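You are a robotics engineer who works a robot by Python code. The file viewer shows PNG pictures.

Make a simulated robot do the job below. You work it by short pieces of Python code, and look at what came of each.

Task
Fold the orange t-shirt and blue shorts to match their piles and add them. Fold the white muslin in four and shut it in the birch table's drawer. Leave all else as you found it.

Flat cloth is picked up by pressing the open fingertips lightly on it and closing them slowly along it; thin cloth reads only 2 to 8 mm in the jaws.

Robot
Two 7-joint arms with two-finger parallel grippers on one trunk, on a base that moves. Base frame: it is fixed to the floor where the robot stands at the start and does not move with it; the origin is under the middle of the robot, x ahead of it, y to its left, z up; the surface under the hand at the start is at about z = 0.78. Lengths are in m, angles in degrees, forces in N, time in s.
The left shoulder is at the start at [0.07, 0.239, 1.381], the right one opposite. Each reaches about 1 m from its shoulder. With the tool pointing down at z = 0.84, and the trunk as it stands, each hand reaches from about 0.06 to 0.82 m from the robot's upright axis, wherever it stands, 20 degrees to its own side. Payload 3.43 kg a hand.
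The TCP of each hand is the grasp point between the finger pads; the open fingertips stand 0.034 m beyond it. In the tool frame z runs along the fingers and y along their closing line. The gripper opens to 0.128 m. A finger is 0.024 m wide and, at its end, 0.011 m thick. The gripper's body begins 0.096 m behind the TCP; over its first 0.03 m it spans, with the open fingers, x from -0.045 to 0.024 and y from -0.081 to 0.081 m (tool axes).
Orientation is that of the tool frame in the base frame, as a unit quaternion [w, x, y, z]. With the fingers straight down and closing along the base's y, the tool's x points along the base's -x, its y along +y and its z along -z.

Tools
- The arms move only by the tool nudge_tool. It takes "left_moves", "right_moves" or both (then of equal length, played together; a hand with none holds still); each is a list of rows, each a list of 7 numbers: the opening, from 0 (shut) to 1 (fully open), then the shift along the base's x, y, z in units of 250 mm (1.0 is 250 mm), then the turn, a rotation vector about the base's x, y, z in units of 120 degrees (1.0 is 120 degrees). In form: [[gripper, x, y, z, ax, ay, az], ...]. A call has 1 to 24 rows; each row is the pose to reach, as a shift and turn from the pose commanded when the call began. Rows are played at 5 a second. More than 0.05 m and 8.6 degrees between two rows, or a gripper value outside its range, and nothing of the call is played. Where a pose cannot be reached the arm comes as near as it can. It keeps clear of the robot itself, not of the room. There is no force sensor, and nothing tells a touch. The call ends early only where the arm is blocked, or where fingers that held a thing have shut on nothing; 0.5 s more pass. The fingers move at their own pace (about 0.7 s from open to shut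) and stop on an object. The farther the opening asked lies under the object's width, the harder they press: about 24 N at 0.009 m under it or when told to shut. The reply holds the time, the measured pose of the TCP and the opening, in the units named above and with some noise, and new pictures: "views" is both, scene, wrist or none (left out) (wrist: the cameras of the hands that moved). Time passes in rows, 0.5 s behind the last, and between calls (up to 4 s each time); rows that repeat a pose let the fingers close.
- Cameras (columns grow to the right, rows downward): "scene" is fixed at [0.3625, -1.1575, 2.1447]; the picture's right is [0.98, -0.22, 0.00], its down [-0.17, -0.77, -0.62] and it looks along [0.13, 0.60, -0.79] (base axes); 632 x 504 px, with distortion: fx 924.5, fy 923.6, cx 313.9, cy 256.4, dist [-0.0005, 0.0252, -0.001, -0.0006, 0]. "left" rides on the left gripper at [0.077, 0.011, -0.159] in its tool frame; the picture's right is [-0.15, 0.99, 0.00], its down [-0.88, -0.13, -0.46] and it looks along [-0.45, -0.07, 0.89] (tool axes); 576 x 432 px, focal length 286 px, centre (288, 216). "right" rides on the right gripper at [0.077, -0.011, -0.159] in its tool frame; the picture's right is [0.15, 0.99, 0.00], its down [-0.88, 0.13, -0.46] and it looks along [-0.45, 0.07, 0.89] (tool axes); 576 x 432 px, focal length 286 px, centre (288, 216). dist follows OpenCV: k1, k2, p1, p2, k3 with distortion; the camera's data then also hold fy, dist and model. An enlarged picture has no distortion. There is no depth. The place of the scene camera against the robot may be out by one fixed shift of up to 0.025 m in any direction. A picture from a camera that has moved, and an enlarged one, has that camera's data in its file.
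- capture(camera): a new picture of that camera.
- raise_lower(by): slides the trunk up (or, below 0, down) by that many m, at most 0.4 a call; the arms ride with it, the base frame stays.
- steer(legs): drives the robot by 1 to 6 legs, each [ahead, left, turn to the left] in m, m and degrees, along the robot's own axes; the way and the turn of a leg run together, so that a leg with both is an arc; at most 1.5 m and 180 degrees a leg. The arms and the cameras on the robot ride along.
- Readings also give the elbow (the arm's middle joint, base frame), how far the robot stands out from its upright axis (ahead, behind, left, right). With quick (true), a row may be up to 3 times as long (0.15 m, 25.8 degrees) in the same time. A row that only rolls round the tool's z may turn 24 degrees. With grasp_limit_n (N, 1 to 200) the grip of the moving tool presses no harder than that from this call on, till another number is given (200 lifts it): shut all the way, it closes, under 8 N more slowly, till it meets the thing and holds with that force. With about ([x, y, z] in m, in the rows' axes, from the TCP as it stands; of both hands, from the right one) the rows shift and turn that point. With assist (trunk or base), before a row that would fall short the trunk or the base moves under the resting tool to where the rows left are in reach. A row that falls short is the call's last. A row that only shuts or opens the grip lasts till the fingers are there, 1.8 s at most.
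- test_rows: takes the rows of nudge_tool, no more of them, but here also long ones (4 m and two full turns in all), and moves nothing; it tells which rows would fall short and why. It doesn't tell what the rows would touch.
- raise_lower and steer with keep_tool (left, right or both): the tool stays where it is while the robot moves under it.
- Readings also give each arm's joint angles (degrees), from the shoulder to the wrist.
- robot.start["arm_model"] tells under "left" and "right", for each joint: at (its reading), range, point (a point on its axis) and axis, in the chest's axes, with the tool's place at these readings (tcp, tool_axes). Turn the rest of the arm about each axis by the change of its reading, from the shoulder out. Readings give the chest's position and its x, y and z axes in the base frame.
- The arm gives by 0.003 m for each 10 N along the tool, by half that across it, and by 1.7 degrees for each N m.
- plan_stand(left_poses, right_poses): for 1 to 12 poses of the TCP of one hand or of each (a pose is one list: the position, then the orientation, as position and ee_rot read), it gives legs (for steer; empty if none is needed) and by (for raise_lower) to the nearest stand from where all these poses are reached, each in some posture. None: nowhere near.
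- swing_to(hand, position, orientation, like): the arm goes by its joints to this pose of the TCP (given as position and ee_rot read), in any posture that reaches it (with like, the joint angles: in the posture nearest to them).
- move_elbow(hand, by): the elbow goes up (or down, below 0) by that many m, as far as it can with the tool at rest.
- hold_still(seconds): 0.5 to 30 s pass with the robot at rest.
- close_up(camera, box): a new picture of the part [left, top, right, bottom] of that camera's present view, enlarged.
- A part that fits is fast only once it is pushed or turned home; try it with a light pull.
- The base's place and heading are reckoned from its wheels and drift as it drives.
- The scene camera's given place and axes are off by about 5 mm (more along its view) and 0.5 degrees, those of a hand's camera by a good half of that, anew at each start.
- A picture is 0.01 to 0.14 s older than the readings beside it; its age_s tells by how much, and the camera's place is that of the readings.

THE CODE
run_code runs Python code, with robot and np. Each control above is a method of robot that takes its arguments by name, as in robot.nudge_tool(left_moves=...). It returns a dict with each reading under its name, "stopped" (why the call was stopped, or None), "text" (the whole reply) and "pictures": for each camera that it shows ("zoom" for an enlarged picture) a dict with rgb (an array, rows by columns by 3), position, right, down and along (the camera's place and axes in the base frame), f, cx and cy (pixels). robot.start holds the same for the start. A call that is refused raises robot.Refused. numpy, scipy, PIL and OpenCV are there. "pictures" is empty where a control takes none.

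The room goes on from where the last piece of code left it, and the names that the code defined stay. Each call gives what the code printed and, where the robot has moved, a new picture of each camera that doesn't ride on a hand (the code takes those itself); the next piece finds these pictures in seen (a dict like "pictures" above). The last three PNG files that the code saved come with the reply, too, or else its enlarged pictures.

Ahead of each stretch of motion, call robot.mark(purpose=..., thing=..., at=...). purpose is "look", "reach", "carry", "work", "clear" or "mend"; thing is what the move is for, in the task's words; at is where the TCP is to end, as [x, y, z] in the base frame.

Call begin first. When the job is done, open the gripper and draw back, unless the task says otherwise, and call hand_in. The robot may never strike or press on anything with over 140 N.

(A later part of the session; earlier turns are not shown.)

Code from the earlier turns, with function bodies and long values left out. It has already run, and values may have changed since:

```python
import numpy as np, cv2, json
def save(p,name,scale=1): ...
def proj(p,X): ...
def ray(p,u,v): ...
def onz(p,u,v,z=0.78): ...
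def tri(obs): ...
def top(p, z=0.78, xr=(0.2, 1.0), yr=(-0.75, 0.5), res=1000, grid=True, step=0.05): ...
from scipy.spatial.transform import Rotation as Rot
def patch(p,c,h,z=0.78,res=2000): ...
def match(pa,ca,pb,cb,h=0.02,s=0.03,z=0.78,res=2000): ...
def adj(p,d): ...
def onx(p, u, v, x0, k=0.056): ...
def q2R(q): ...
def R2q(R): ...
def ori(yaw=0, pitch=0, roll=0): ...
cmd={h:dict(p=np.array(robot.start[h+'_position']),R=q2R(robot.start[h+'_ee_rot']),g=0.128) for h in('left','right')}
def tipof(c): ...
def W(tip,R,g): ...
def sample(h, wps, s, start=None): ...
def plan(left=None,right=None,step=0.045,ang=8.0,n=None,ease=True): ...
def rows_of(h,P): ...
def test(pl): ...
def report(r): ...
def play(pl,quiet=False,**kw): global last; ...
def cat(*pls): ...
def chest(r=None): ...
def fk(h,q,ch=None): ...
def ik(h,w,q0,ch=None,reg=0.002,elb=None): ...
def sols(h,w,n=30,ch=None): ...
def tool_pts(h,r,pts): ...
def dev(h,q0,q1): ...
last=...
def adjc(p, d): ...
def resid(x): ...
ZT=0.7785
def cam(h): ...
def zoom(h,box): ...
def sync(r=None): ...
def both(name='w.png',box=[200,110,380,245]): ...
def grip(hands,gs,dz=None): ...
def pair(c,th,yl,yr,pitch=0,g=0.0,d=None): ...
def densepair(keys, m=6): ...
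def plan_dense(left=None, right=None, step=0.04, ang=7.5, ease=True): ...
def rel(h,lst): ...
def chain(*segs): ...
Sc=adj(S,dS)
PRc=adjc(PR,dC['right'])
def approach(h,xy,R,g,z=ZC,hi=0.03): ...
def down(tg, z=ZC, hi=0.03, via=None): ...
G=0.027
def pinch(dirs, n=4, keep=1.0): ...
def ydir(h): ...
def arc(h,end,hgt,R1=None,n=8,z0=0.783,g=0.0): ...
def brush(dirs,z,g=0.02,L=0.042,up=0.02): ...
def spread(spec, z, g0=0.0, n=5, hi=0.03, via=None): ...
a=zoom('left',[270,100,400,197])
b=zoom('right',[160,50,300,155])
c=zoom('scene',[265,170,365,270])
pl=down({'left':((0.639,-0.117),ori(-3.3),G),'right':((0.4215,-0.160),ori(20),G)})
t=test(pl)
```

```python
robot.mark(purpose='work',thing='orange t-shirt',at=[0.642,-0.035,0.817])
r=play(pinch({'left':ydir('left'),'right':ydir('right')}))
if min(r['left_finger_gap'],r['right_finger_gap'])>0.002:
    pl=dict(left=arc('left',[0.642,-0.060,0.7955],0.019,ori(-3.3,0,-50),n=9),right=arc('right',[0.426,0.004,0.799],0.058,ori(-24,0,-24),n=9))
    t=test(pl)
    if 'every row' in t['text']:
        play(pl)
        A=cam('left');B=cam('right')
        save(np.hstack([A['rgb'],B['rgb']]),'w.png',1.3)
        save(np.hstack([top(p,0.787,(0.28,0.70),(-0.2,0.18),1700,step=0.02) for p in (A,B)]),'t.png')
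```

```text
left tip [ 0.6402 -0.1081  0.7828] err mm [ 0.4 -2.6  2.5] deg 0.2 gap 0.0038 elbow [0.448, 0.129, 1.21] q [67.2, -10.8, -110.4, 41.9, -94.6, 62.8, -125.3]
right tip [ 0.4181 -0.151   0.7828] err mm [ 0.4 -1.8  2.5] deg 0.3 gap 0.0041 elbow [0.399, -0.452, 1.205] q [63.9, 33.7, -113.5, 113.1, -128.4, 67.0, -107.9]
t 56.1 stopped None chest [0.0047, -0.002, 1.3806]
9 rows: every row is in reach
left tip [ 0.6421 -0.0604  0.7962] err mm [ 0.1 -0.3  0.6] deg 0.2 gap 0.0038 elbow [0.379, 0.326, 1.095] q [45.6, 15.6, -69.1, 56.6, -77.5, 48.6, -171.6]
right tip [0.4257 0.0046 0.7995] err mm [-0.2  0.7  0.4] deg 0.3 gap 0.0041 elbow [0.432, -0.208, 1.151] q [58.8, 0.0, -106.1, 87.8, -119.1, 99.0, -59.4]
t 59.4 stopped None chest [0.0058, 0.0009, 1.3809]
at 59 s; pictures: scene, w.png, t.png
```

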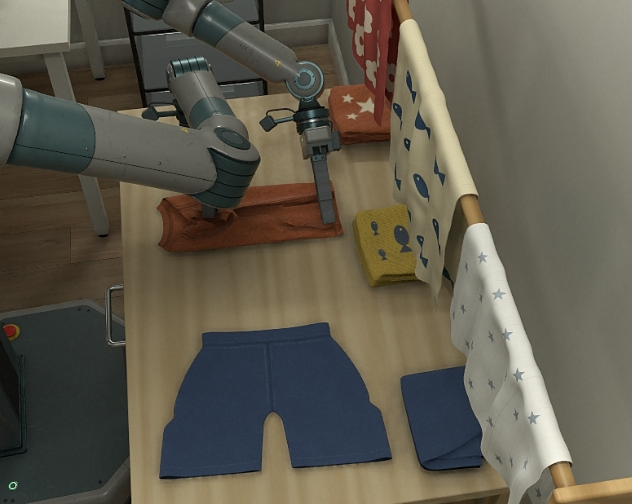

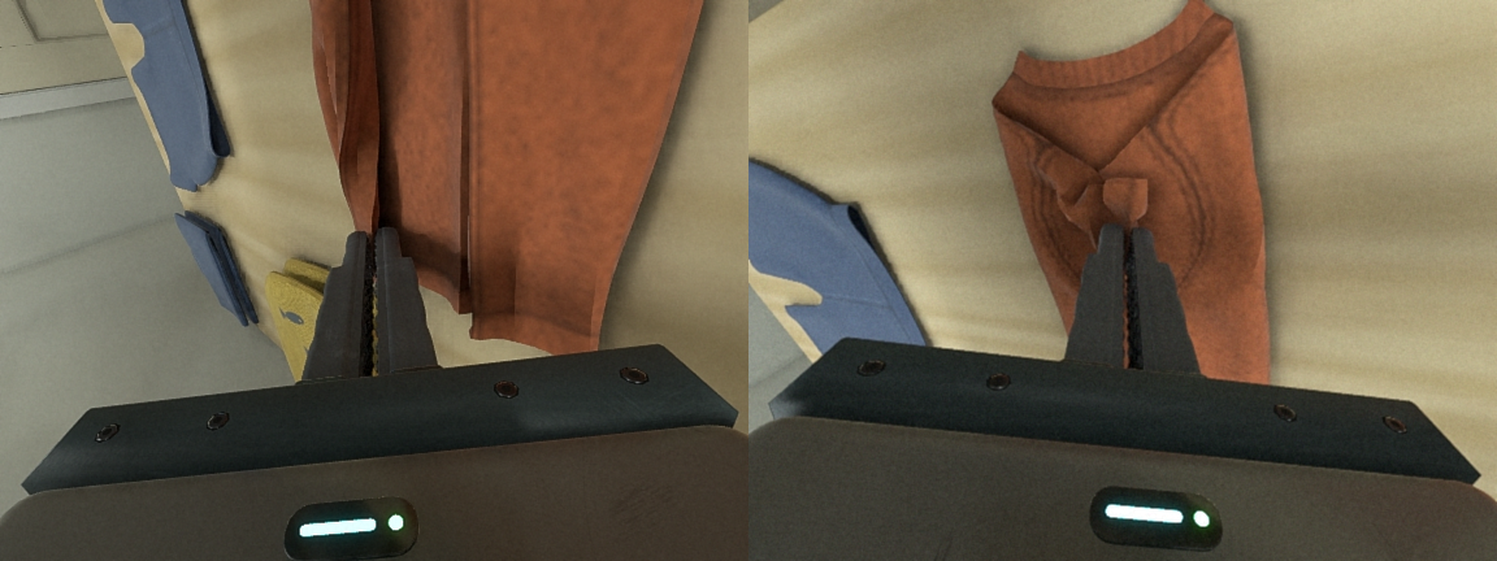

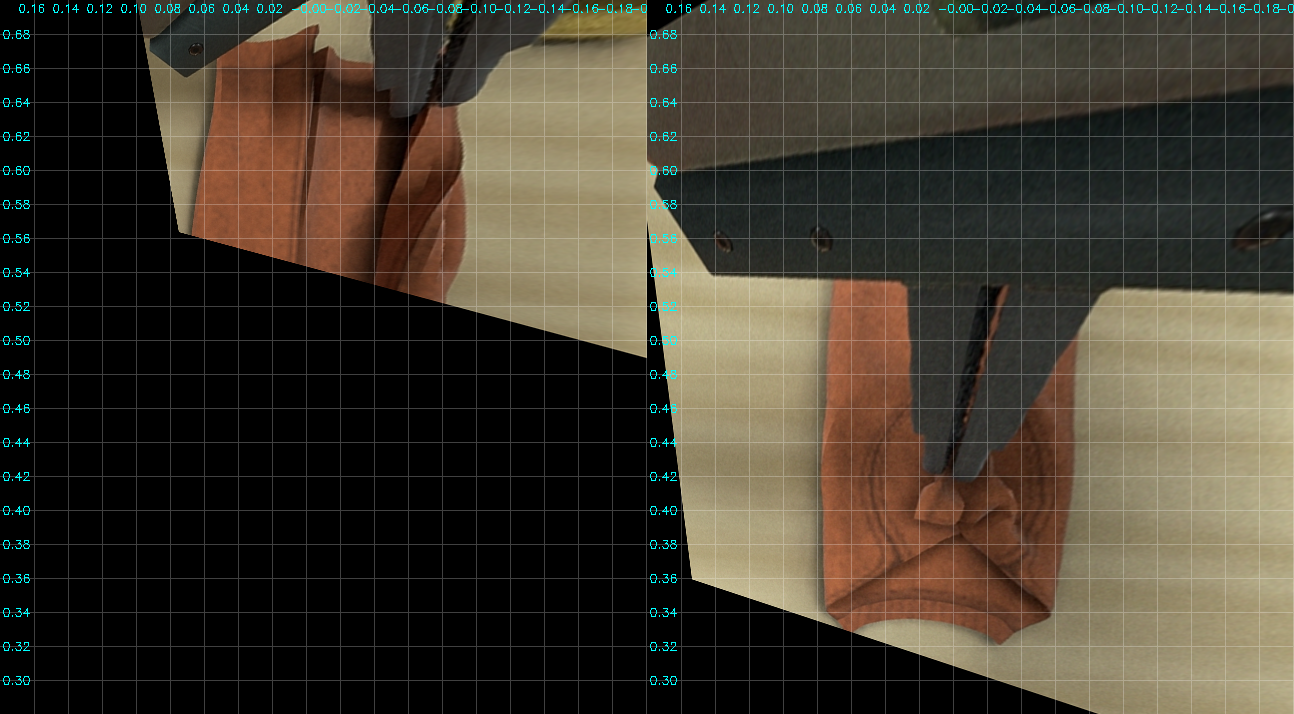

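```python
pl=chain(lambda:dict(left=rel('left',[([0,0.005,0],0.0),([0,0.007,0.002],0.013),([0,0.016,0.003],0.016),([0,0.032,0.008],0.016),([0,0.05,0.025],0.02)]),
                     right=rel('right',[([0.001,0.005,0],0.0),([0.002,0.008,0.001],0.013),([0.004,0.016,0.003],0.018),([0.008,0.028,0.009],0.018),([0.01,0.038,0.03],0.02)])),
         lambda:plan(left=[W([0.585,0.04,0.92],ori(0,0,-15),G)],right=[W([0.385,0.0,0.89],ori(-20,0,0),0.02)]))
t=test(pl)
if 'every row' in t['text']:
    robot.mark(purpose='clear',thing='orange t-shirt',at=[0.585,0.04,0.95])
    play(pl)
    A=cam('left');B=cam('right')
    save(np.hstack([A['rgb'],B['rgb']]),'w.png',1.3)
    save(np.hstack([top(p,0.787,(0.28,0.70),(-0.2,0.18),1700,step=0.02) for p in (A,B)]),'t.png')
    save(zoom('scene',[145,150,365,290]),'z1.png',2)
```

```text
11 rows: every row is in reach
left tip [0.5853 0.0393 0.9208] err mm [ 0.2 -0.7  0.8] deg 0.2 gap 0.027 elbow [0.431, 0.41, 1.222] q [65.8, 27.7, -85.5, 96.6, -106.7, 71.6, -112.2]
right tip [3.856e-01 1.000e-04 8.908e-01] err mm [0.7 0.2 0.8] deg 0.2 gap 0.0184 elbow [0.441, -0.332, 1.186] q [62.9, 16.8, -98.9, 119.4, -120.8, 88.9, -54.8]
t 63.2 stopped None chest [0.0058, 0.0005, 1.3811]
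at 63 s; pictures: scene, w.png, t.png, z1.png
```

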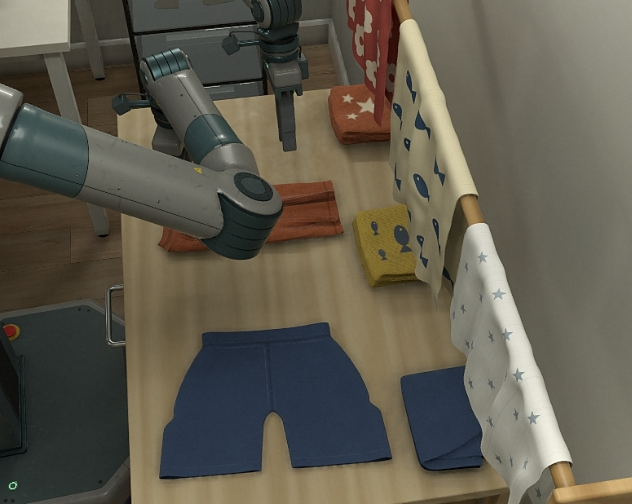

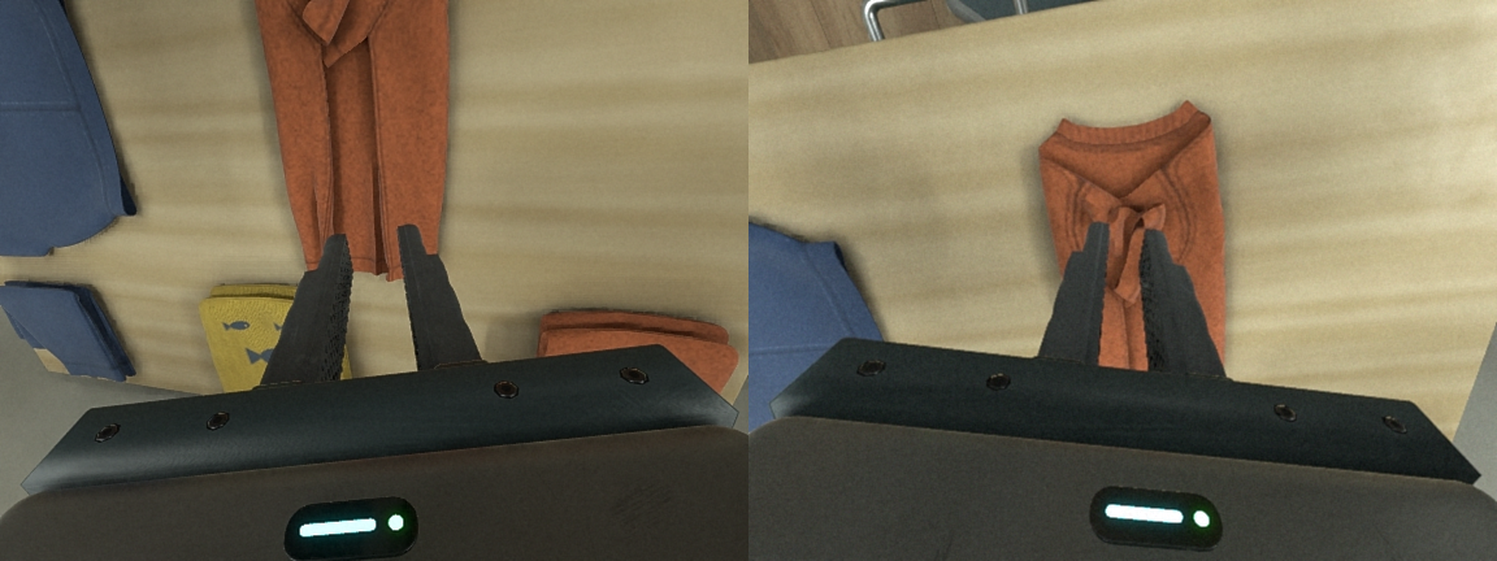

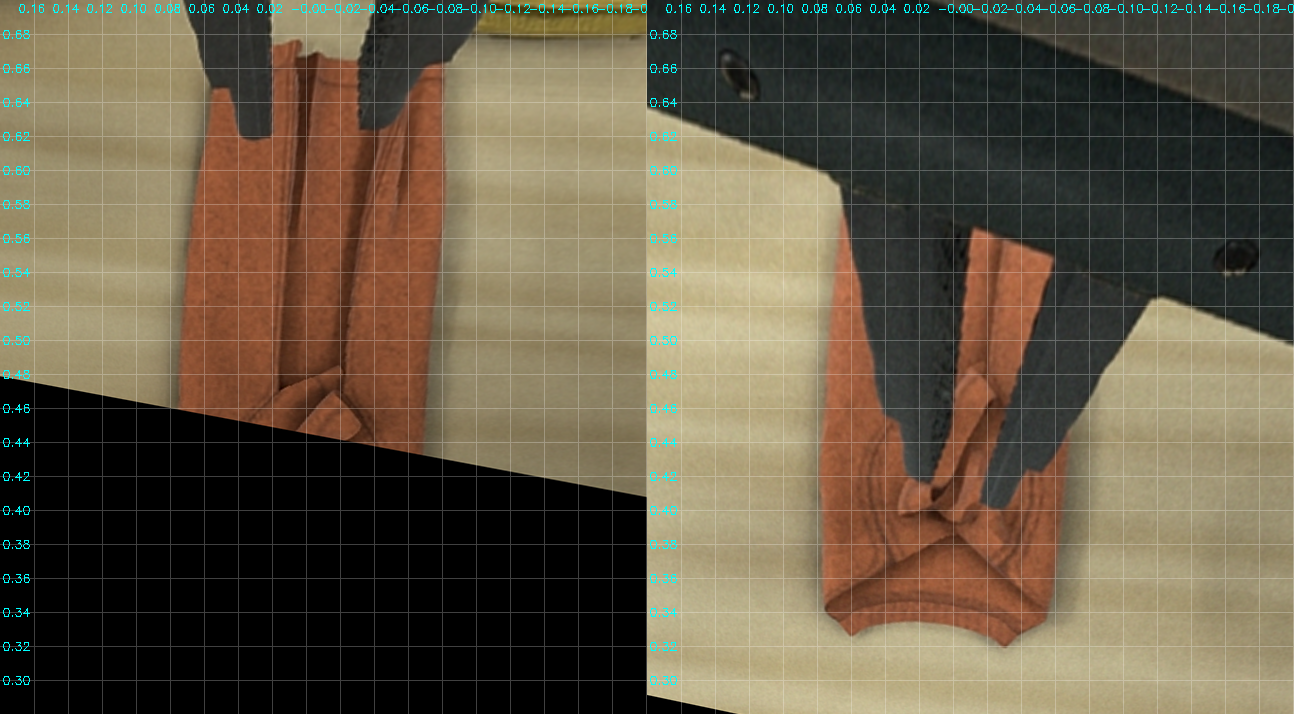

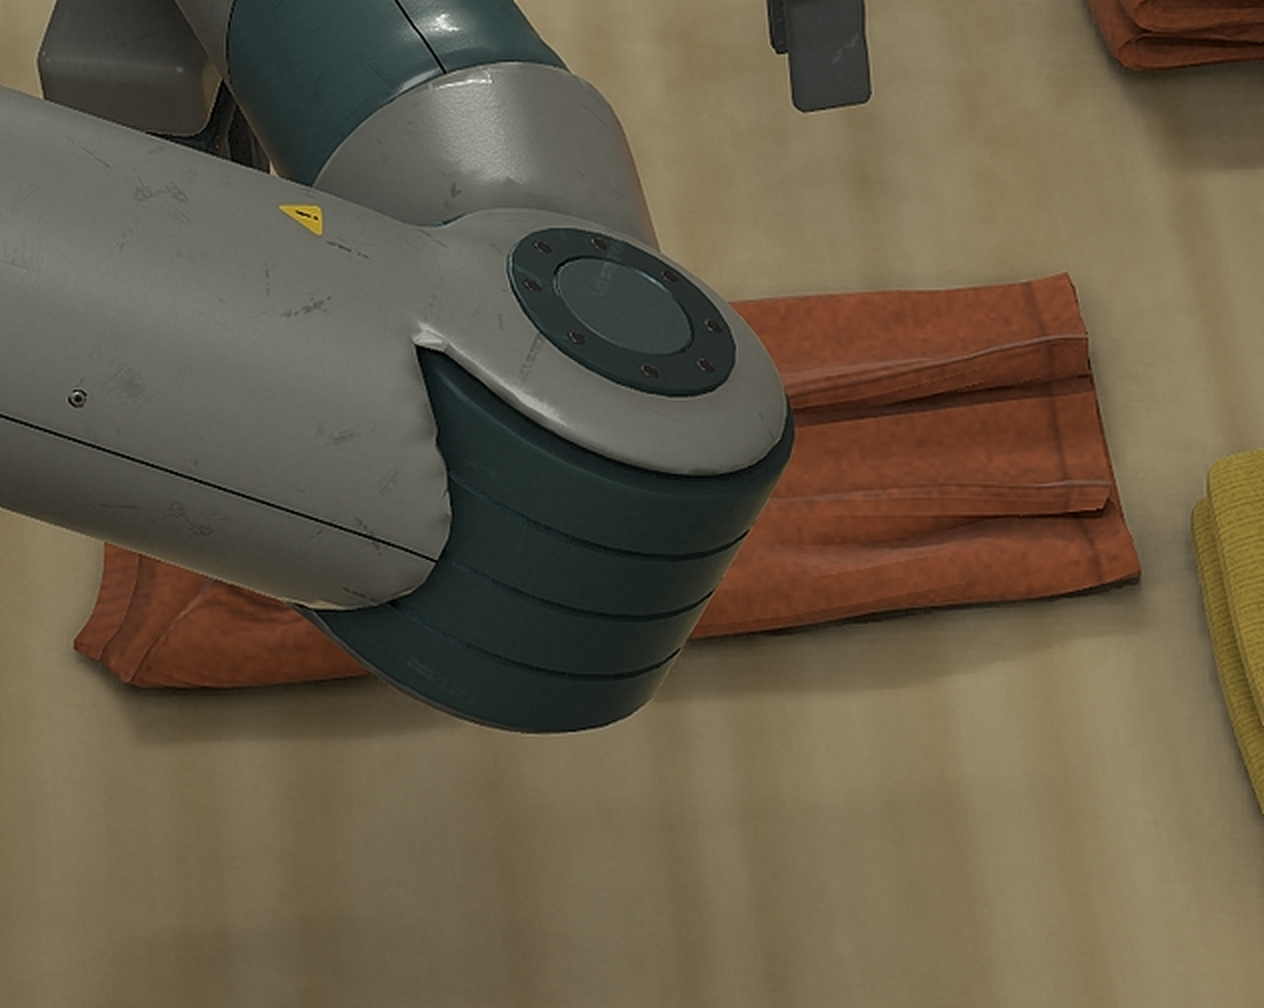

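```python
a=zoom('right',[215,65,385,245]);save(a,'z1.png',1.6)
for z in(0.2,0.3,0.4): print(z,onz(Sc,22,452,z).round(3),onz(Sc,24,356,z).round(3))
for uv in[(118,112),(124,300),(131,500)]: print(onz(Sc,*uv,ZT).round(4))
print(onz(B,(750-749)/1.3+1,63/1.3,ZT),onz(B,(1075-749)/1.3,1,ZT))
h1=tri([(Sc,107,289),(PRc,617/1.5,76/1.5)]);h2=tri([(Sc,108,344),(PRc,549/1.5,60/1.5)]);print(h1,h2)
```

```text
0.2 [-0.073 -0.089  0.2  ] [-0.062  0.17   0.2  ]
0.3 [-0.05  -0.144  0.3  ] [-0.039  0.102  0.3  ]
0.4 [-0.027 -0.198  0.4  ] [-0.017  0.034  0.4  ]
[0.2785 0.3478 0.7785]
[ 0.2461 -0.1428  0.7785]
[ 0.222  -0.5239  0.7785]
[ 0.23932645 -0.23827675  0.7785    ] [ 0.25228341 -0.00399116  0.7785    ]
(array([ 0.20874477, -0.0534649 ,  0.70222329]), [0.0009204531387896235, 0.0009204531387896366]) (array([ 0.20186503, -0.18097024,  0.70550215]), [7.142898471926909e-05, 7.142898471926088e-05])
at 63 s; pictures: z1.png
```

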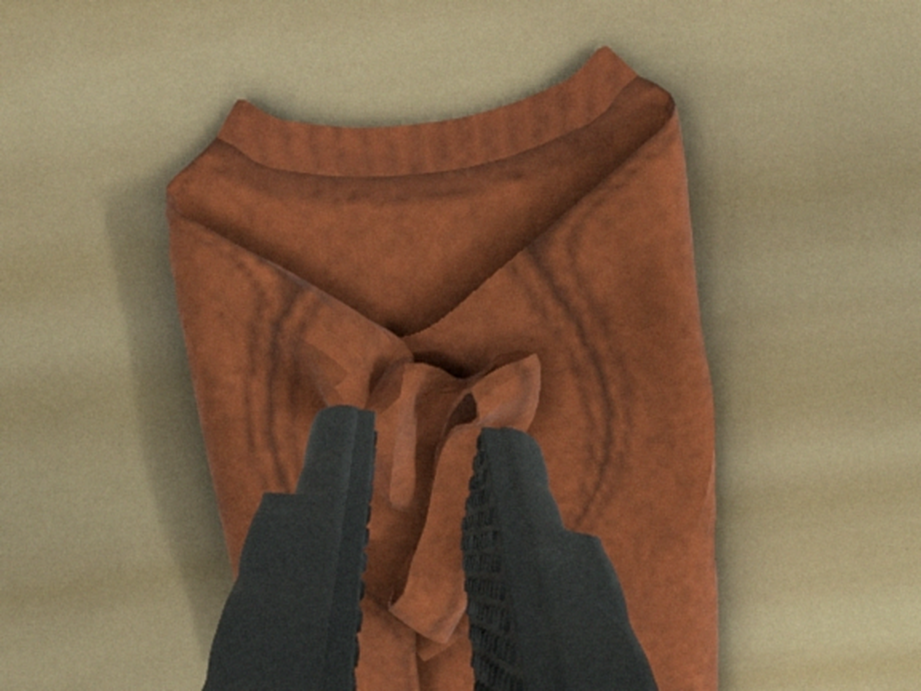

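```python
def side(az,tilt,cam_yaw=90,frame=-3.6):
    # level hand along +x (jaws one above the other), swung by az in the cloth's plane, then that plane tipped down by tilt
    return Rot.from_rotvec([0,0,np.radians(frame)])*Rot.from_rotvec([0,np.radians(tilt),0])*Rot.from_rotvec([0,0,np.radians(az)])*ori(cam_yaw,90)
q=np.array(last['left_joint angles'])
for cy in(90,):
  for az in(-20,-35):
    q=np.array(last['left_joint angles'])
    for w in[W([0.38,0.24,0.92],ori(45,10,-35),0.04),W([0.20,0.08,0.83],side(az,25,cy),0.04),W([0.25,0.02,0.785],side(az,22,cy),0.04),W([0.4,0.15,0.98],side(az,25,cy),0),W([0.81,0.21,0.94],side(az,22,cy),0),W([0.735,0.215,0.828],side(az,25,cy),0)]:
        q,e=ik('left',w,q);P=fk('left',q)[2];print(az,tipof(w).round(2),q.round(0),round(e,3),P[3].round(2),P[5].round(2))
az=-30
pl=plan(left=[W([0.38,0.28,0.92],ori(45,10,-35),0.04),W([0.22,0.16,0.83],side(az,25),0.04),W([0.25,0.12,0.785],side(az,22),0.04),W([0.4,0.2,0.98],side(az,25),0),W([0.81,0.21,0.94],side(az,22),0),W([0.735,0.215,0.828],side(az,25),0)])
test(pl);
```

```text
-20 [0.38 0.24 0.92] [  44.   76.  -86.  131. -115.   33.  -78.] 0.001 [0.17 0.65 1.28] [0.33 0.39 1.14]
-20 [0.2  0.08 0.83] [ -56.   15.  -23.  118. -146.   -7. -126.] 0.002 [-0.26  0.34  1.13] [-0.02  0.19  0.94]
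-20 [0.25 0.02 0.78] [ -46.    8.  -28.  106. -148.  -10. -127.] 0.0 [-0.21  0.29  1.06] [0.02 0.13 0.88]
-20 [0.4  0.15 0.98] [ -36.   10.   -4.  143. -153.   42. -103.] 0.395 [-0.15  0.32  1.02] [0.18 0.26 1.08]
-20 [0.81 0.21 0.94] [  20.   13.   -7.   83. -133.   38. -116.] 0.001 [0.25 0.34 1.  ] [0.58 0.32 1.04]
-20 [0.74 0.22 0.83] [  10.   15.   -9.   80. -124.   28. -125.] 0.001 [0.18 0.35 0.98] [0.51 0.32 0.94]
-35 [0.38 0.24 0.92] [  44.   76.  -86.  131. -115.   33.  -78.] 0.001 [0.17 0.65 1.28] [0.33 0.39 1.14]
-35 [0.2  0.08 0.83] [ -45.   35.  -36.  117. -133.  -11. -125.] 0.002 [-0.17  0.47  1.11] [0.01 0.25 0.92]
-35 [0.25 0.02 0.78] [ -34.   26.  -41.  106. -135.  -11. -125.] 0.0 [-0.13  0.41  1.04] [0.06 0.19 0.87]
-35 [0.4  0.15 0.98] [ -31.   34.   -9.  138. -136.   30.  -97.] 0.001 [-0.09  0.48  1.06] [0.21 0.32 1.07]
-35 [0.81 0.21 0.94] [  26.   18.   -8.   70. -101.   45. -141.] 0.003 [0.28 0.37 1.03] [0.62 0.38 1.02]
-35 [0.73 0.22 0.83] [  16.   16.   -4.   68.  -95.   44. -154.] 0.0 [0.21 0.36 0.99] [0.54 0.38 0.92]
35 rows: every row is in reach
at 63 s; pictures: scene
```

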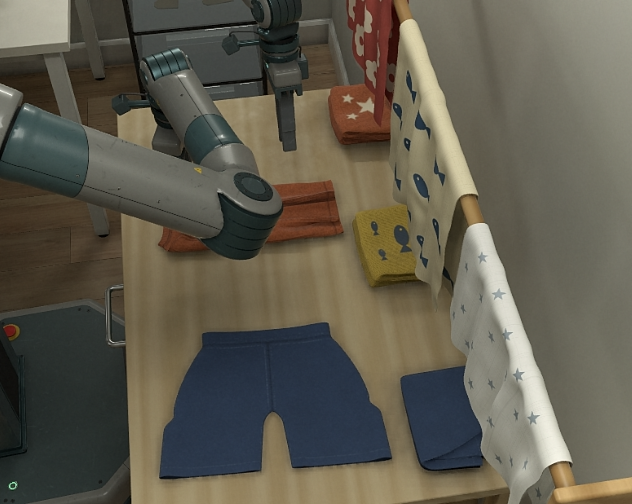

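```python
print('white table leg foot',onz(Sc,104,235,0).round(2),'corner',[onz(Sc,69,45,z).round(2) for z in(0.7,0.75,0.8)])
sync()
def tilted_spread(h,hold,yaw,g1,zh,dz,sgn=1,n=5):
    # hold: xy of the still finger's pad edge; the other finger sweeps along sgn*tool y, dz higher
    out=[]
    for i in range(n+1):
        g=g1*i/n; tilt=np.degrees(np.arcsin(min(dz/max(g+0.011,0.04),0.2)))
        R=Rot.from_rotvec([0,0,np.radians(yaw)])*ori(0,0,sgn*tilt); y=R.apply([0,1,0])*sgn
        out.append(W(np.array([*hold,zh+0.008*np.sin(np.radians(tilt))])+y*g/2,R,g))
    return out
sp=tilted_spread('right',(0.409,-0.049),-20,0.092,0.7852,0.0075)
t0=tipof(sp[0]);t1=tipof(sp[-1])
LS=W([0.40,0.26,0.93],ori(45,10,-35),0.04)
pl=chain(lambda:plan(right=[W(t0+[0,0,0.04],sp[0]['R'],0.0),W(t0+[0,0,0.008],sp[0]['R'],0.0)],left=[W([0.53,0.14,0.925],ori(15,3,-20),0.035),W([0.47,0.22,0.93],ori(30,7,-28),0.04)]),
  lambda:dict(right=sp+[W(t1+[0,0,0.015],sp[-1]['R'],0.092)]),
  lambda:plan(right=[W([0.39,0.005,0.855],ori(-55),0.05),W([0.352,0.013,0.845],ori(-93),0.023)],left=[W([0.43,0.245,0.93],ori(38,9,-32),0.04),LS]))
t=test(pl)
if 'every row' in t['text']:
    robot.mark(purpose='mend',thing='orange t-shirt',at=[0.425,-0.005,0.825])
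    play(pl)
    A=cam('left');B=cam('right')
    save(np.hstack([A['rgb'],B['rgb']]),'w.png',1.3)
    save(np.hstack([top(p,0.785,(0.28,0.70),(-0.2,0.18),1700,step=0.02) for p in (A,B)]),'t.png')
```

```text
white table leg foot [0.14 0.68 0.  ] corner [array([0.18, 0.69, 0.7 ]), array([0.19, 0.63, 0.75]), array([0.19, 0.56, 0.8 ])]
24 rows: every row is in reach
left tip [0.3996 0.2608 0.9298] err mm [-0.6  0.8 -0.2] deg 0.3 gap 0.0389 elbow [0.155, 0.651, 1.29] q [39.6, 77.4, -77.9, 128.3, -106.0, 34.3, -86.8]
right tip [0.3514 0.0128 0.8448] err mm [-0.6 -0.1 -0.2] deg 0.3 gap 0.0227 elbow [0.364, -0.324, 1.08] q [44.0, 15.7, -87.5, 117.5, -134.7, 100.3, 9.5]
t 69.2 stopped None chest [0.0037, 0.0023, 1.3811]
at 69 s; pictures: scene, w.png, t.png
```

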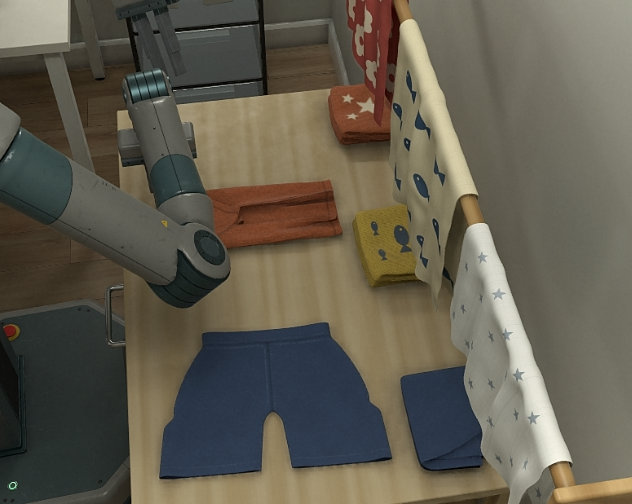

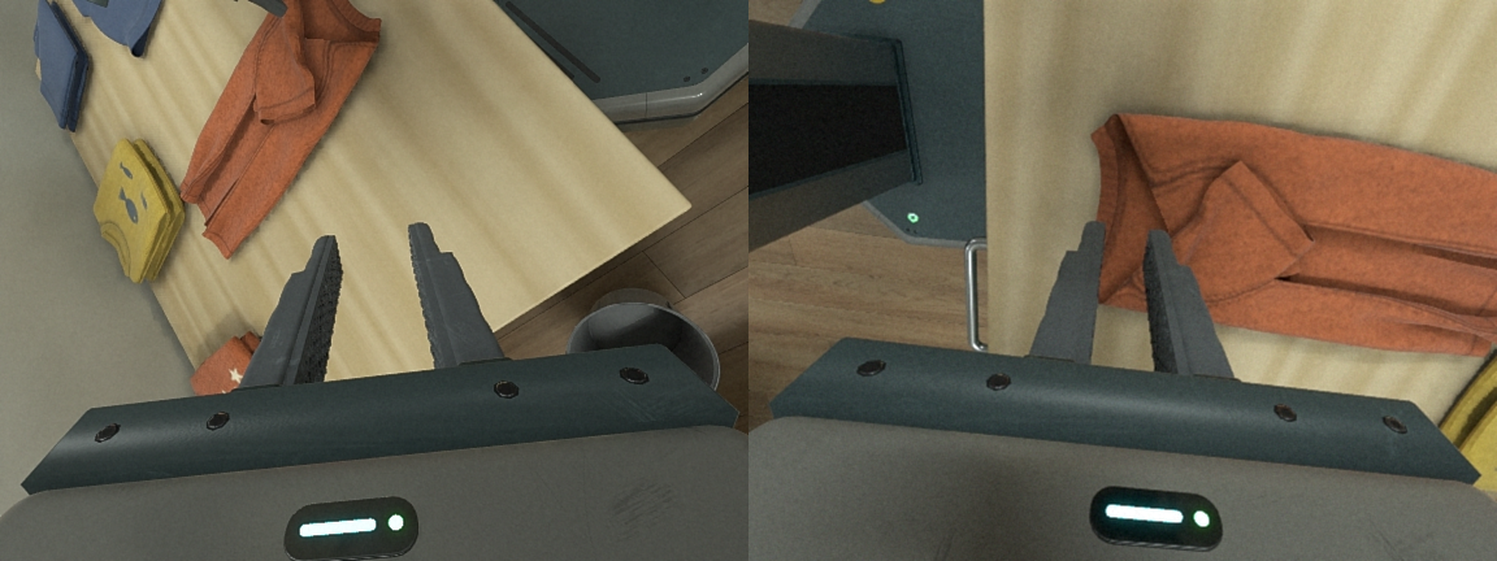

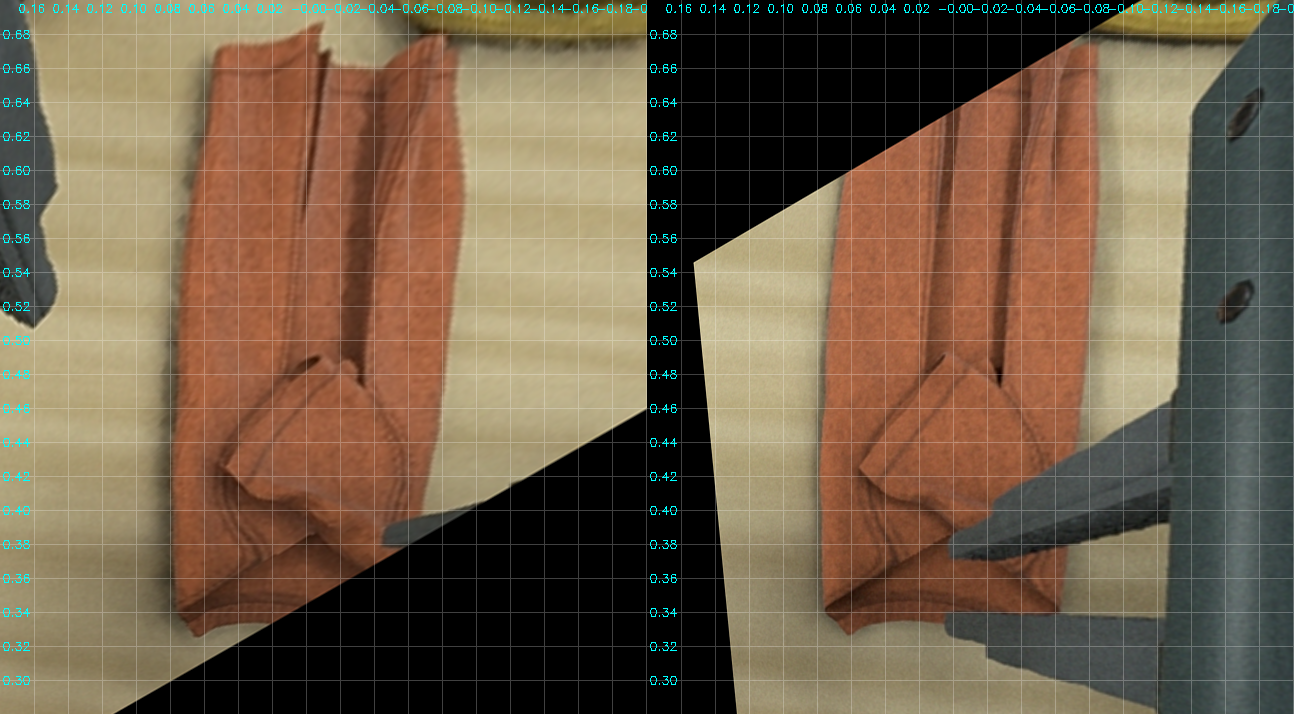

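```python
sync()
pl=down({'right':((0.3515,0.011),ori(-93),0.023,0.7788)},hi=0.025)
robot.mark(purpose='reach',thing='orange t-shirt',at=[0.3515,0.011,0.813])
play(pl); a=zoom('right',[200,110,380,245])
robot.mark(purpose='work',thing='orange t-shirt',at=[0.361,0.011,0.813])
play(pinch({'right':ydir('right')})); b=zoom('right',[200,110,380,245]); print(ydir('right'))
save(np.hstack([a['rgb'],b['rgb']]),'w.png')
```

```text
left tip [0.3991 0.2605 0.9301] err mm [-0.5 -0.3  0.3] deg 0.3 gap 0.0389 elbow [0.155, 0.65, 1.29] q [39.6, 77.4, -77.9, 128.2, -106.0, 34.3, -86.8]
right tip [0.3515 0.0108 0.7827] err mm [-0.1 -0.2  3.9] deg 0.2 gap 0.0227 elbow [0.344, -0.329, 1.063] q [40.8, 16.4, -90.6, 110.2, -139.7, 92.5, 5.9]
t 70.4 stopped None chest [0.0028, 0.0019, 1.3813]
left tip [0.399  0.2607 0.9298] err mm [-0.6 -0.1  0. ] deg 0.3 gap 0.0389 elbow [0.155, 0.65, 1.289] q [39.6, 77.3, -77.9, 128.2, -105.9, 34.4, -86.8]
right tip [0.3595 0.0111 0.7827] err mm [-1.6  0.6  3.9] deg 0.3 gap 0.0 elbow [0.348, -0.329, 1.066] q [41.4, 16.3, -90.2, 109.3, -139.0, 92.0, 4.9]
t 71.5 stopped None chest [0.0024, 0.0023, 1.3811]
[ 0.99862953 -0.05233596]
at 72 s; pictures: scene, w.png
```

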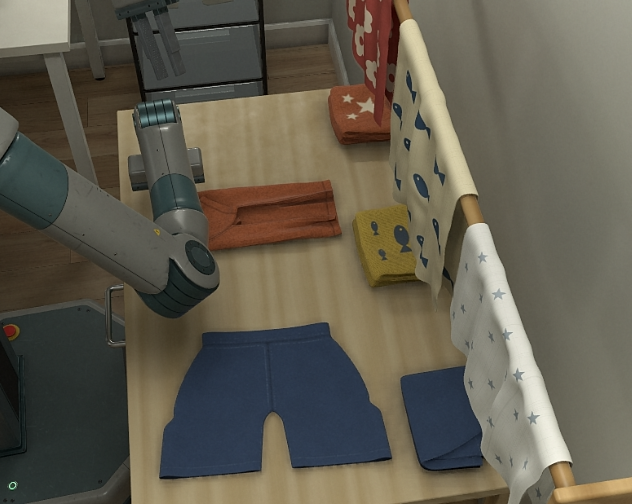

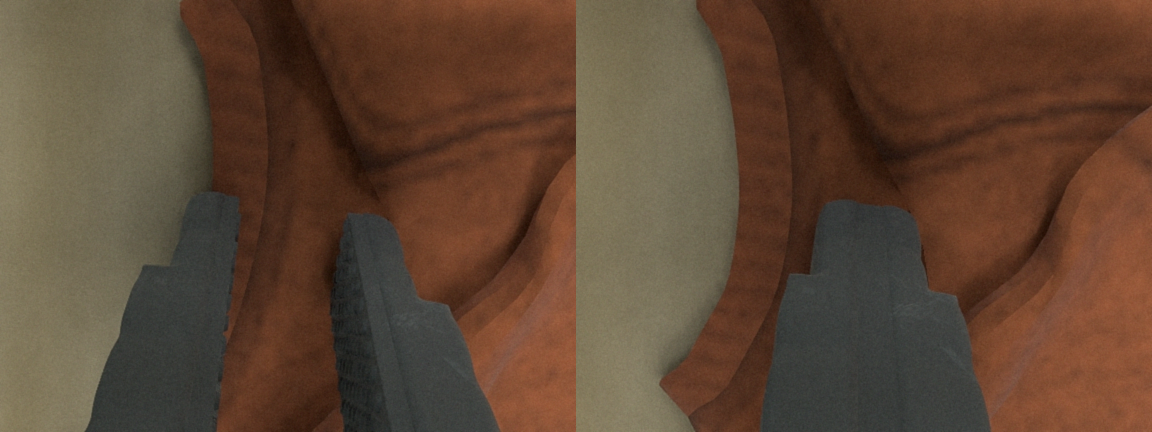

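```python
Rc=ori(-93,7);Gc=0.025
pl=dict(right=[W([0.357,0.011,0.794],ori(-93,3),0.014),W([0.3545,0.011,0.792],Rc,Gc),W([0.3545,0.011,0.7845],Rc,Gc),W([0.3545,0.011,0.7802],Rc,Gc)])
robot.mark(purpose='mend',thing='orange t-shirt',at=[0.351,0.011,0.814])
play(pl); a=zoom('right',[200,110,380,245])
robot.mark(purpose='work',thing='orange t-shirt',at=[0.361,0.011,0.813])
p=pinch({'right':ydir('right')})
for i,k in enumerate(p['right']): k['p'][2]-=0.0003*(i+1)
play(p); b=zoom('right',[200,110,380,245])
save(np.hstack([a['rgb'],b['rgb']]),'w.png')
```

```text
left tip [0.3994 0.2605 0.9301] err mm [-0.2 -0.3  0.3] deg 0.3 gap 0.0389 elbow [0.155, 0.65, 1.29] q [39.6, 77.4, -77.9, 128.2, -105.9, 34.4, -86.8]
right tip [0.3545 0.0107 0.7838] err mm [ 0.1 -0.3  3.7] deg 0.4 gap 0.0248 elbow [0.34, -0.329, 1.06] q [40.3, 16.3, -93.6, 113.2, -147.7, 93.8, 9.3]
t 72.7 stopped None chest [0.0031, 0.002, 1.3813]
left tip [0.3992 0.2605 0.93  ] err mm [-0.4 -0.3  0.2] deg 0.3 gap 0.0389 elbow [0.155, 0.65, 1.289] q [39.6, 77.3, -77.9, 128.2, -105.9, 34.4, -86.8]
right tip [0.3635 0.011  0.7825] err mm [-1.4  0.4  3.5] deg 0.2 gap 0.0016 elbow [0.343, -0.329, 1.062] q [40.8, 16.4, -93.2, 112.1, -147.1, 92.9, 8.5]
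t 74.0 stopped None chest [0.0026, 0.0021, 1.3811]
at 74 s; pictures: scene, w.png
```

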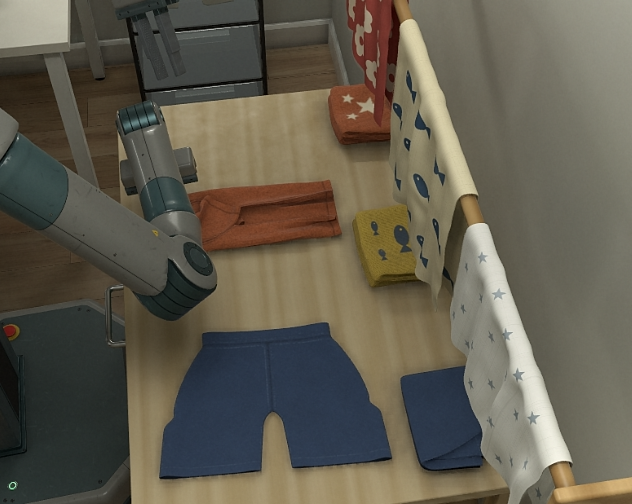

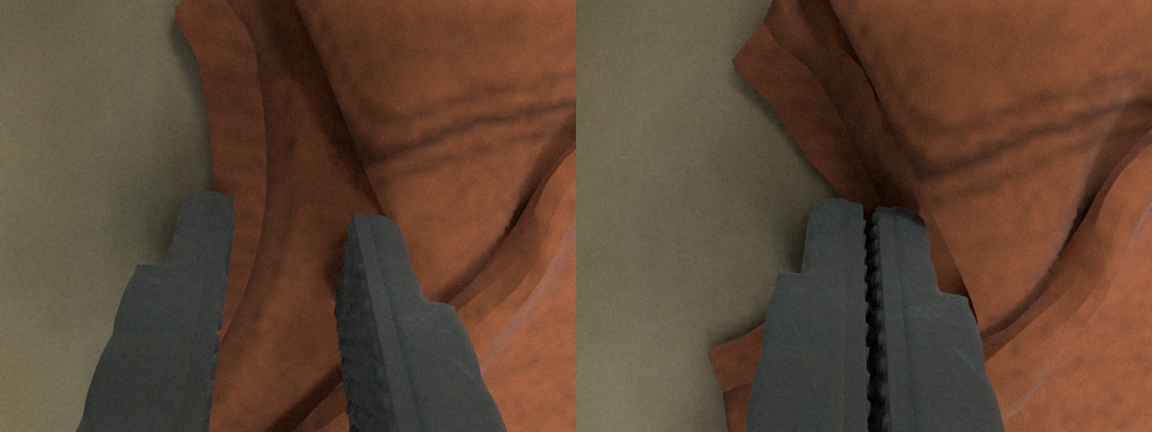

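```python
ya=lambda x:0.011+0.06*(0.3635-x)
segA=lambda:plan(right=[W([0.355,ya(0.355),0.85],ori(-93,5),0),W([0.315,ya(0.315),0.915],ori(-93,0),0),W([0.215,ya(0.215),0.93],ori(-93,-10),0)],step=0.035)
segB=lambda:plan(right=[W([0.175,ya(0.175),0.93],ori(-93,-15),0)])
segC=lambda:plan(right=[W([0.28,ya(0.28),0.90],ori(-93,-30),0),W([0.357,ya(0.357),0.805],ori(-93,-50),0)])
t=test(chain(segA,segB,segC))
if 'every row' in t['text']:
    robot.mark(purpose='work',thing='orange t-shirt',at=[0.2,0.02,0.964])
    play(segA())
    A=cam('left');B=cam('right');S1=cam('scene')
    save(np.hstack([A['rgb'],B['rgb']]),'w.png',1.3)
    save(np.hstack([top(p,0.785,(0.18,0.60),(-0.2,0.18),1700,step=0.02) for p in (A,B)]),'t.png')
```

```text
17 rows: every row is in reach
left tip [0.3995 0.2606 0.9298] err mm [-0.1 -0.2  0. ] deg 0.3 gap 0.0389 elbow [0.155, 0.65, 1.29] q [39.6, 77.4, -77.9, 128.3, -106.0, 34.4, -86.7]
right tip [0.2146 0.02   0.9302] err mm [-0.4  0.2  0.2] deg 0.3 gap 0.0 elbow [0.4201, -0.271, 1.135] q [55.5, 8.6, -98.7, 134.0, -116.0, 98.3, 38.4]
t 76.2 stopped None chest [0.0036, 0.0025, 1.381]
at 76 s; pictures: scene, w.png, t.png
```

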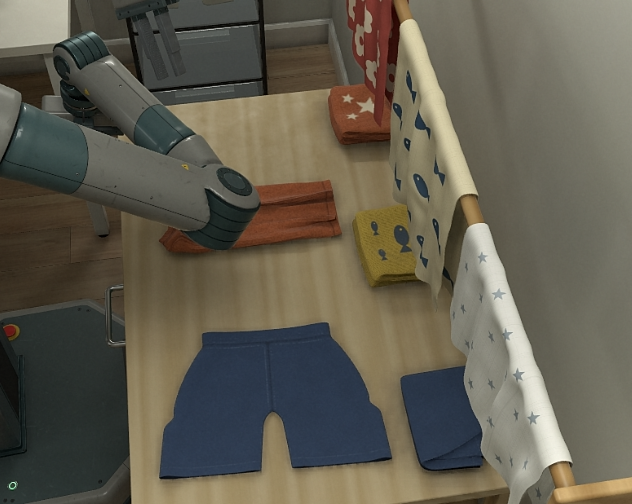

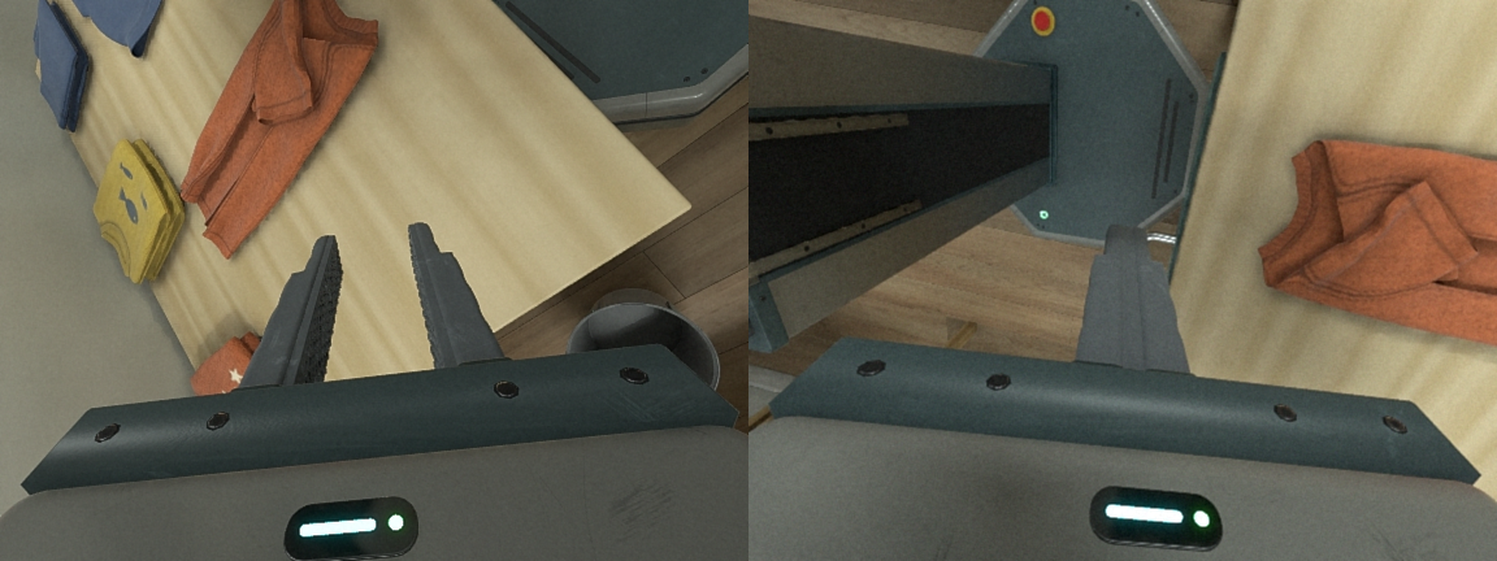

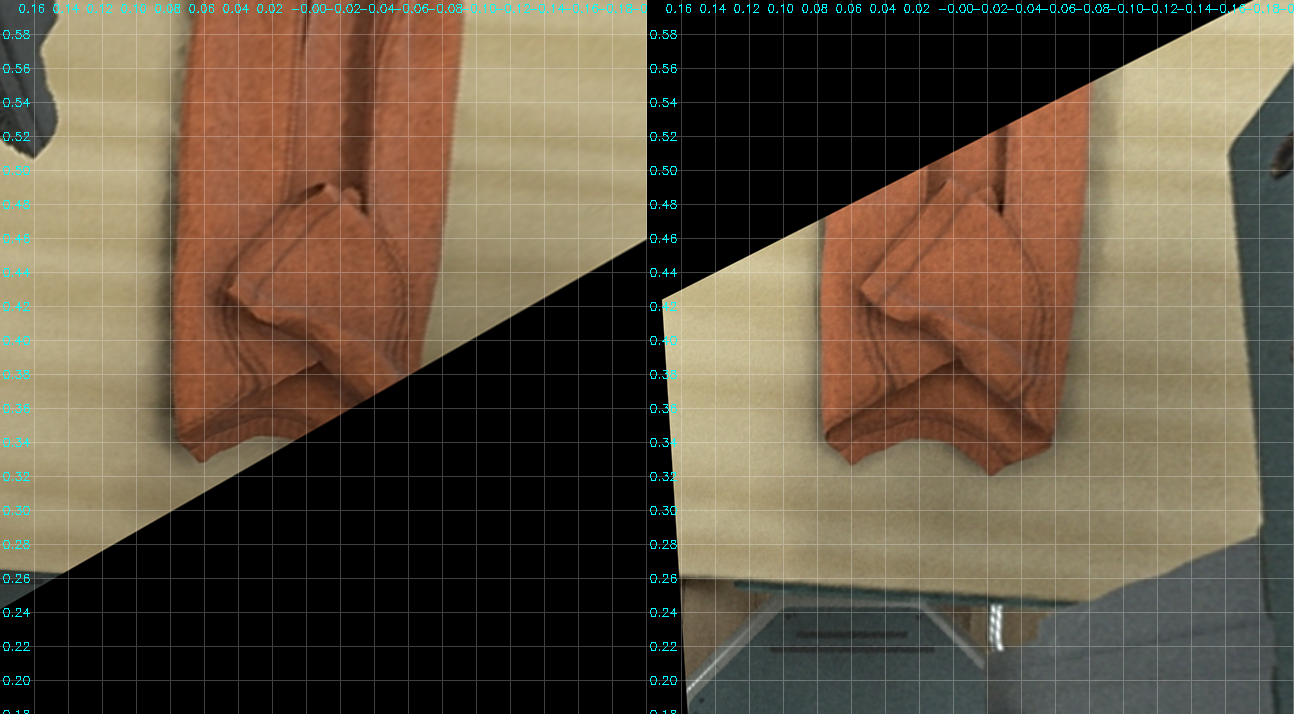

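```python
az=25
def sr(tilt): return side(az,tilt,-90)
keysR=[W([0.17,0.0,0.85],sr(55),0.04),W([0.19,0.0,0.79],sr(25),0.05),W([0.245,0.018,0.783],sr(20),0.05),W([0.25,0.018,0.85],sr(55),0),W([0.2,0.02,0.93],sr(90),0),W([0.28,0.015,0.90],sr(125),0),W([0.357,0.01,0.81],sr(150),0)]
q=np.array(last['right_joint angles'])
for w in keysR:
    for k in sample('right',[w],np.linspace(0,1,4)[1:],start=(prev if w is not keysR[0] else cmd['right'])):
        q,e=ik('right',k,q)
    prev=w;P=fk('right',q)[2];print(tipof(w).round(2),q.round(0),round(e,3),P[3].round(2),P[5].round(2))
test(plan(right=keysR));
```

```text
[0.17 0.   0.85] [  56.  -16. -146.  137. -163.  114.   74.] 8.231 [ 0.39 -0.1   1.13] [ 0.06 -0.03  1.1 ]
[0.19 0.   0.79] [  51.  -17. -146.  117. -163.  114.   61.] 18.316 [ 0.37 -0.09  1.11] [0.07 0.04 1.01]
[0.24 0.02 0.78] [  54.  -18. -146.  113. -163.  114.   60.] 17.839 [ 0.38 -0.08  1.12] [0.09 0.06 1.  ]
[0.25 0.02 0.85] [  65.  -15. -146.  135. -163.  107.   76.] 6.446 [ 0.43 -0.11  1.18] [ 0.11 -0.02  1.09]
[0.2  0.02 0.93] [  42.   24.  -99.  143. -149.   84.   27.] 3.49 [ 0.33 -0.38  1.08] [ 0.22 -0.07  1.15]
[0.28 0.02 0.9 ] [ 47.  33. -85. 117. -94.  66.  -3.] 0.0 [ 0.35 -0.44  1.13] [ 0.41 -0.11  1.1 ]
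[0.36 0.01 0.81] [ 42.  18. -79.  67. -68.  85. -36.] 0.001 [ 0.35 -0.34  1.08] [ 0.56 -0.12  0.93]
29 rows: right hand would fall short: row 3, 4, 5, 6, 7, 8, 9, 10, 11, 12, 13, 14, 15, 16, 17, 18 (row 3: the arm would meet the robot's body; short by 0.015 m and 6.0 degrees; another posture of the arm reaches the last pose; with assist the robot looks for a place from which the rows are in reach)
at 76 s; pictures: scene
```

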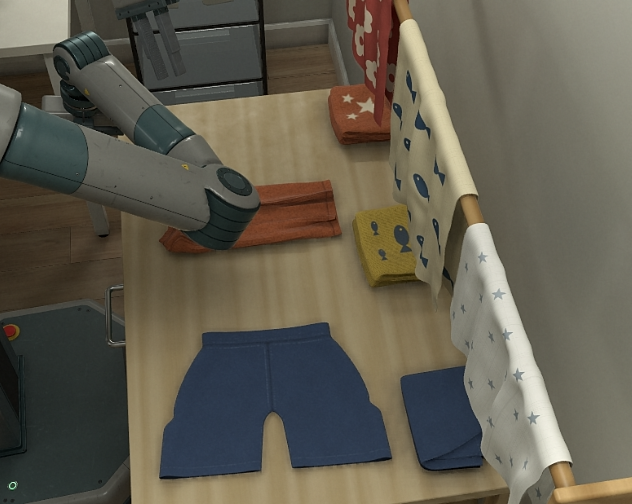

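```python
for az in(35,45,55):
    keysR=[W([0.20,-0.03,0.87],sr(70),0.04),W([0.195,-0.025,0.80],sr(30),0.05),W([0.245,0.018,0.783],sr(20),0.05),W([0.25,0.018,0.85],sr(55),0),W([0.2,0.02,0.93],sr(90),0),W([0.28,0.015,0.90],sr(125),0),W([0.357,0.01,0.81],sr(150),0)]
    print(az);test(plan(right=keysR));
```

```text
35
30 rows: right hand would fall short: row 3, 4, 5, 6, 7, 8, 9, 10, 11, 12, 13, 14, 15, 16, 17, 18, 19, 21 (row 3: joint 4 at its end (1 is at the shoulder); short by 0.034 m and 15.0 degrees; another posture of the arm reaches the last pose; with assist the robot looks for a place from which the rows are in reach)
45
31 rows: right hand would fall short: row 3, 4, 5, 6, 7, 8, 9, 10, 11, 12, 13, 14, 15, 16, 17, 18, 19 (row 3: joint 4 at its end (1 is at the shoulder); short by 0.03 m and 14.0 degrees; another posture of the arm reaches the last pose; with assist the robot looks for a place from which the rows are in reach)
55
32 rows: right hand would fall short: row 3, 4, 5, 6, 7, 8, 9, 10, 11, 12, 13, 14, 15, 16, 17, 18, 19 (row 3: joint 4 at its end (1 is at the shoulder); short by 0.027 m and 14.0 degrees; another posture of the arm reaches the last pose; with assist the robot looks for a place from which the rows are in reach)
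at 76 s; pictures: scene
```

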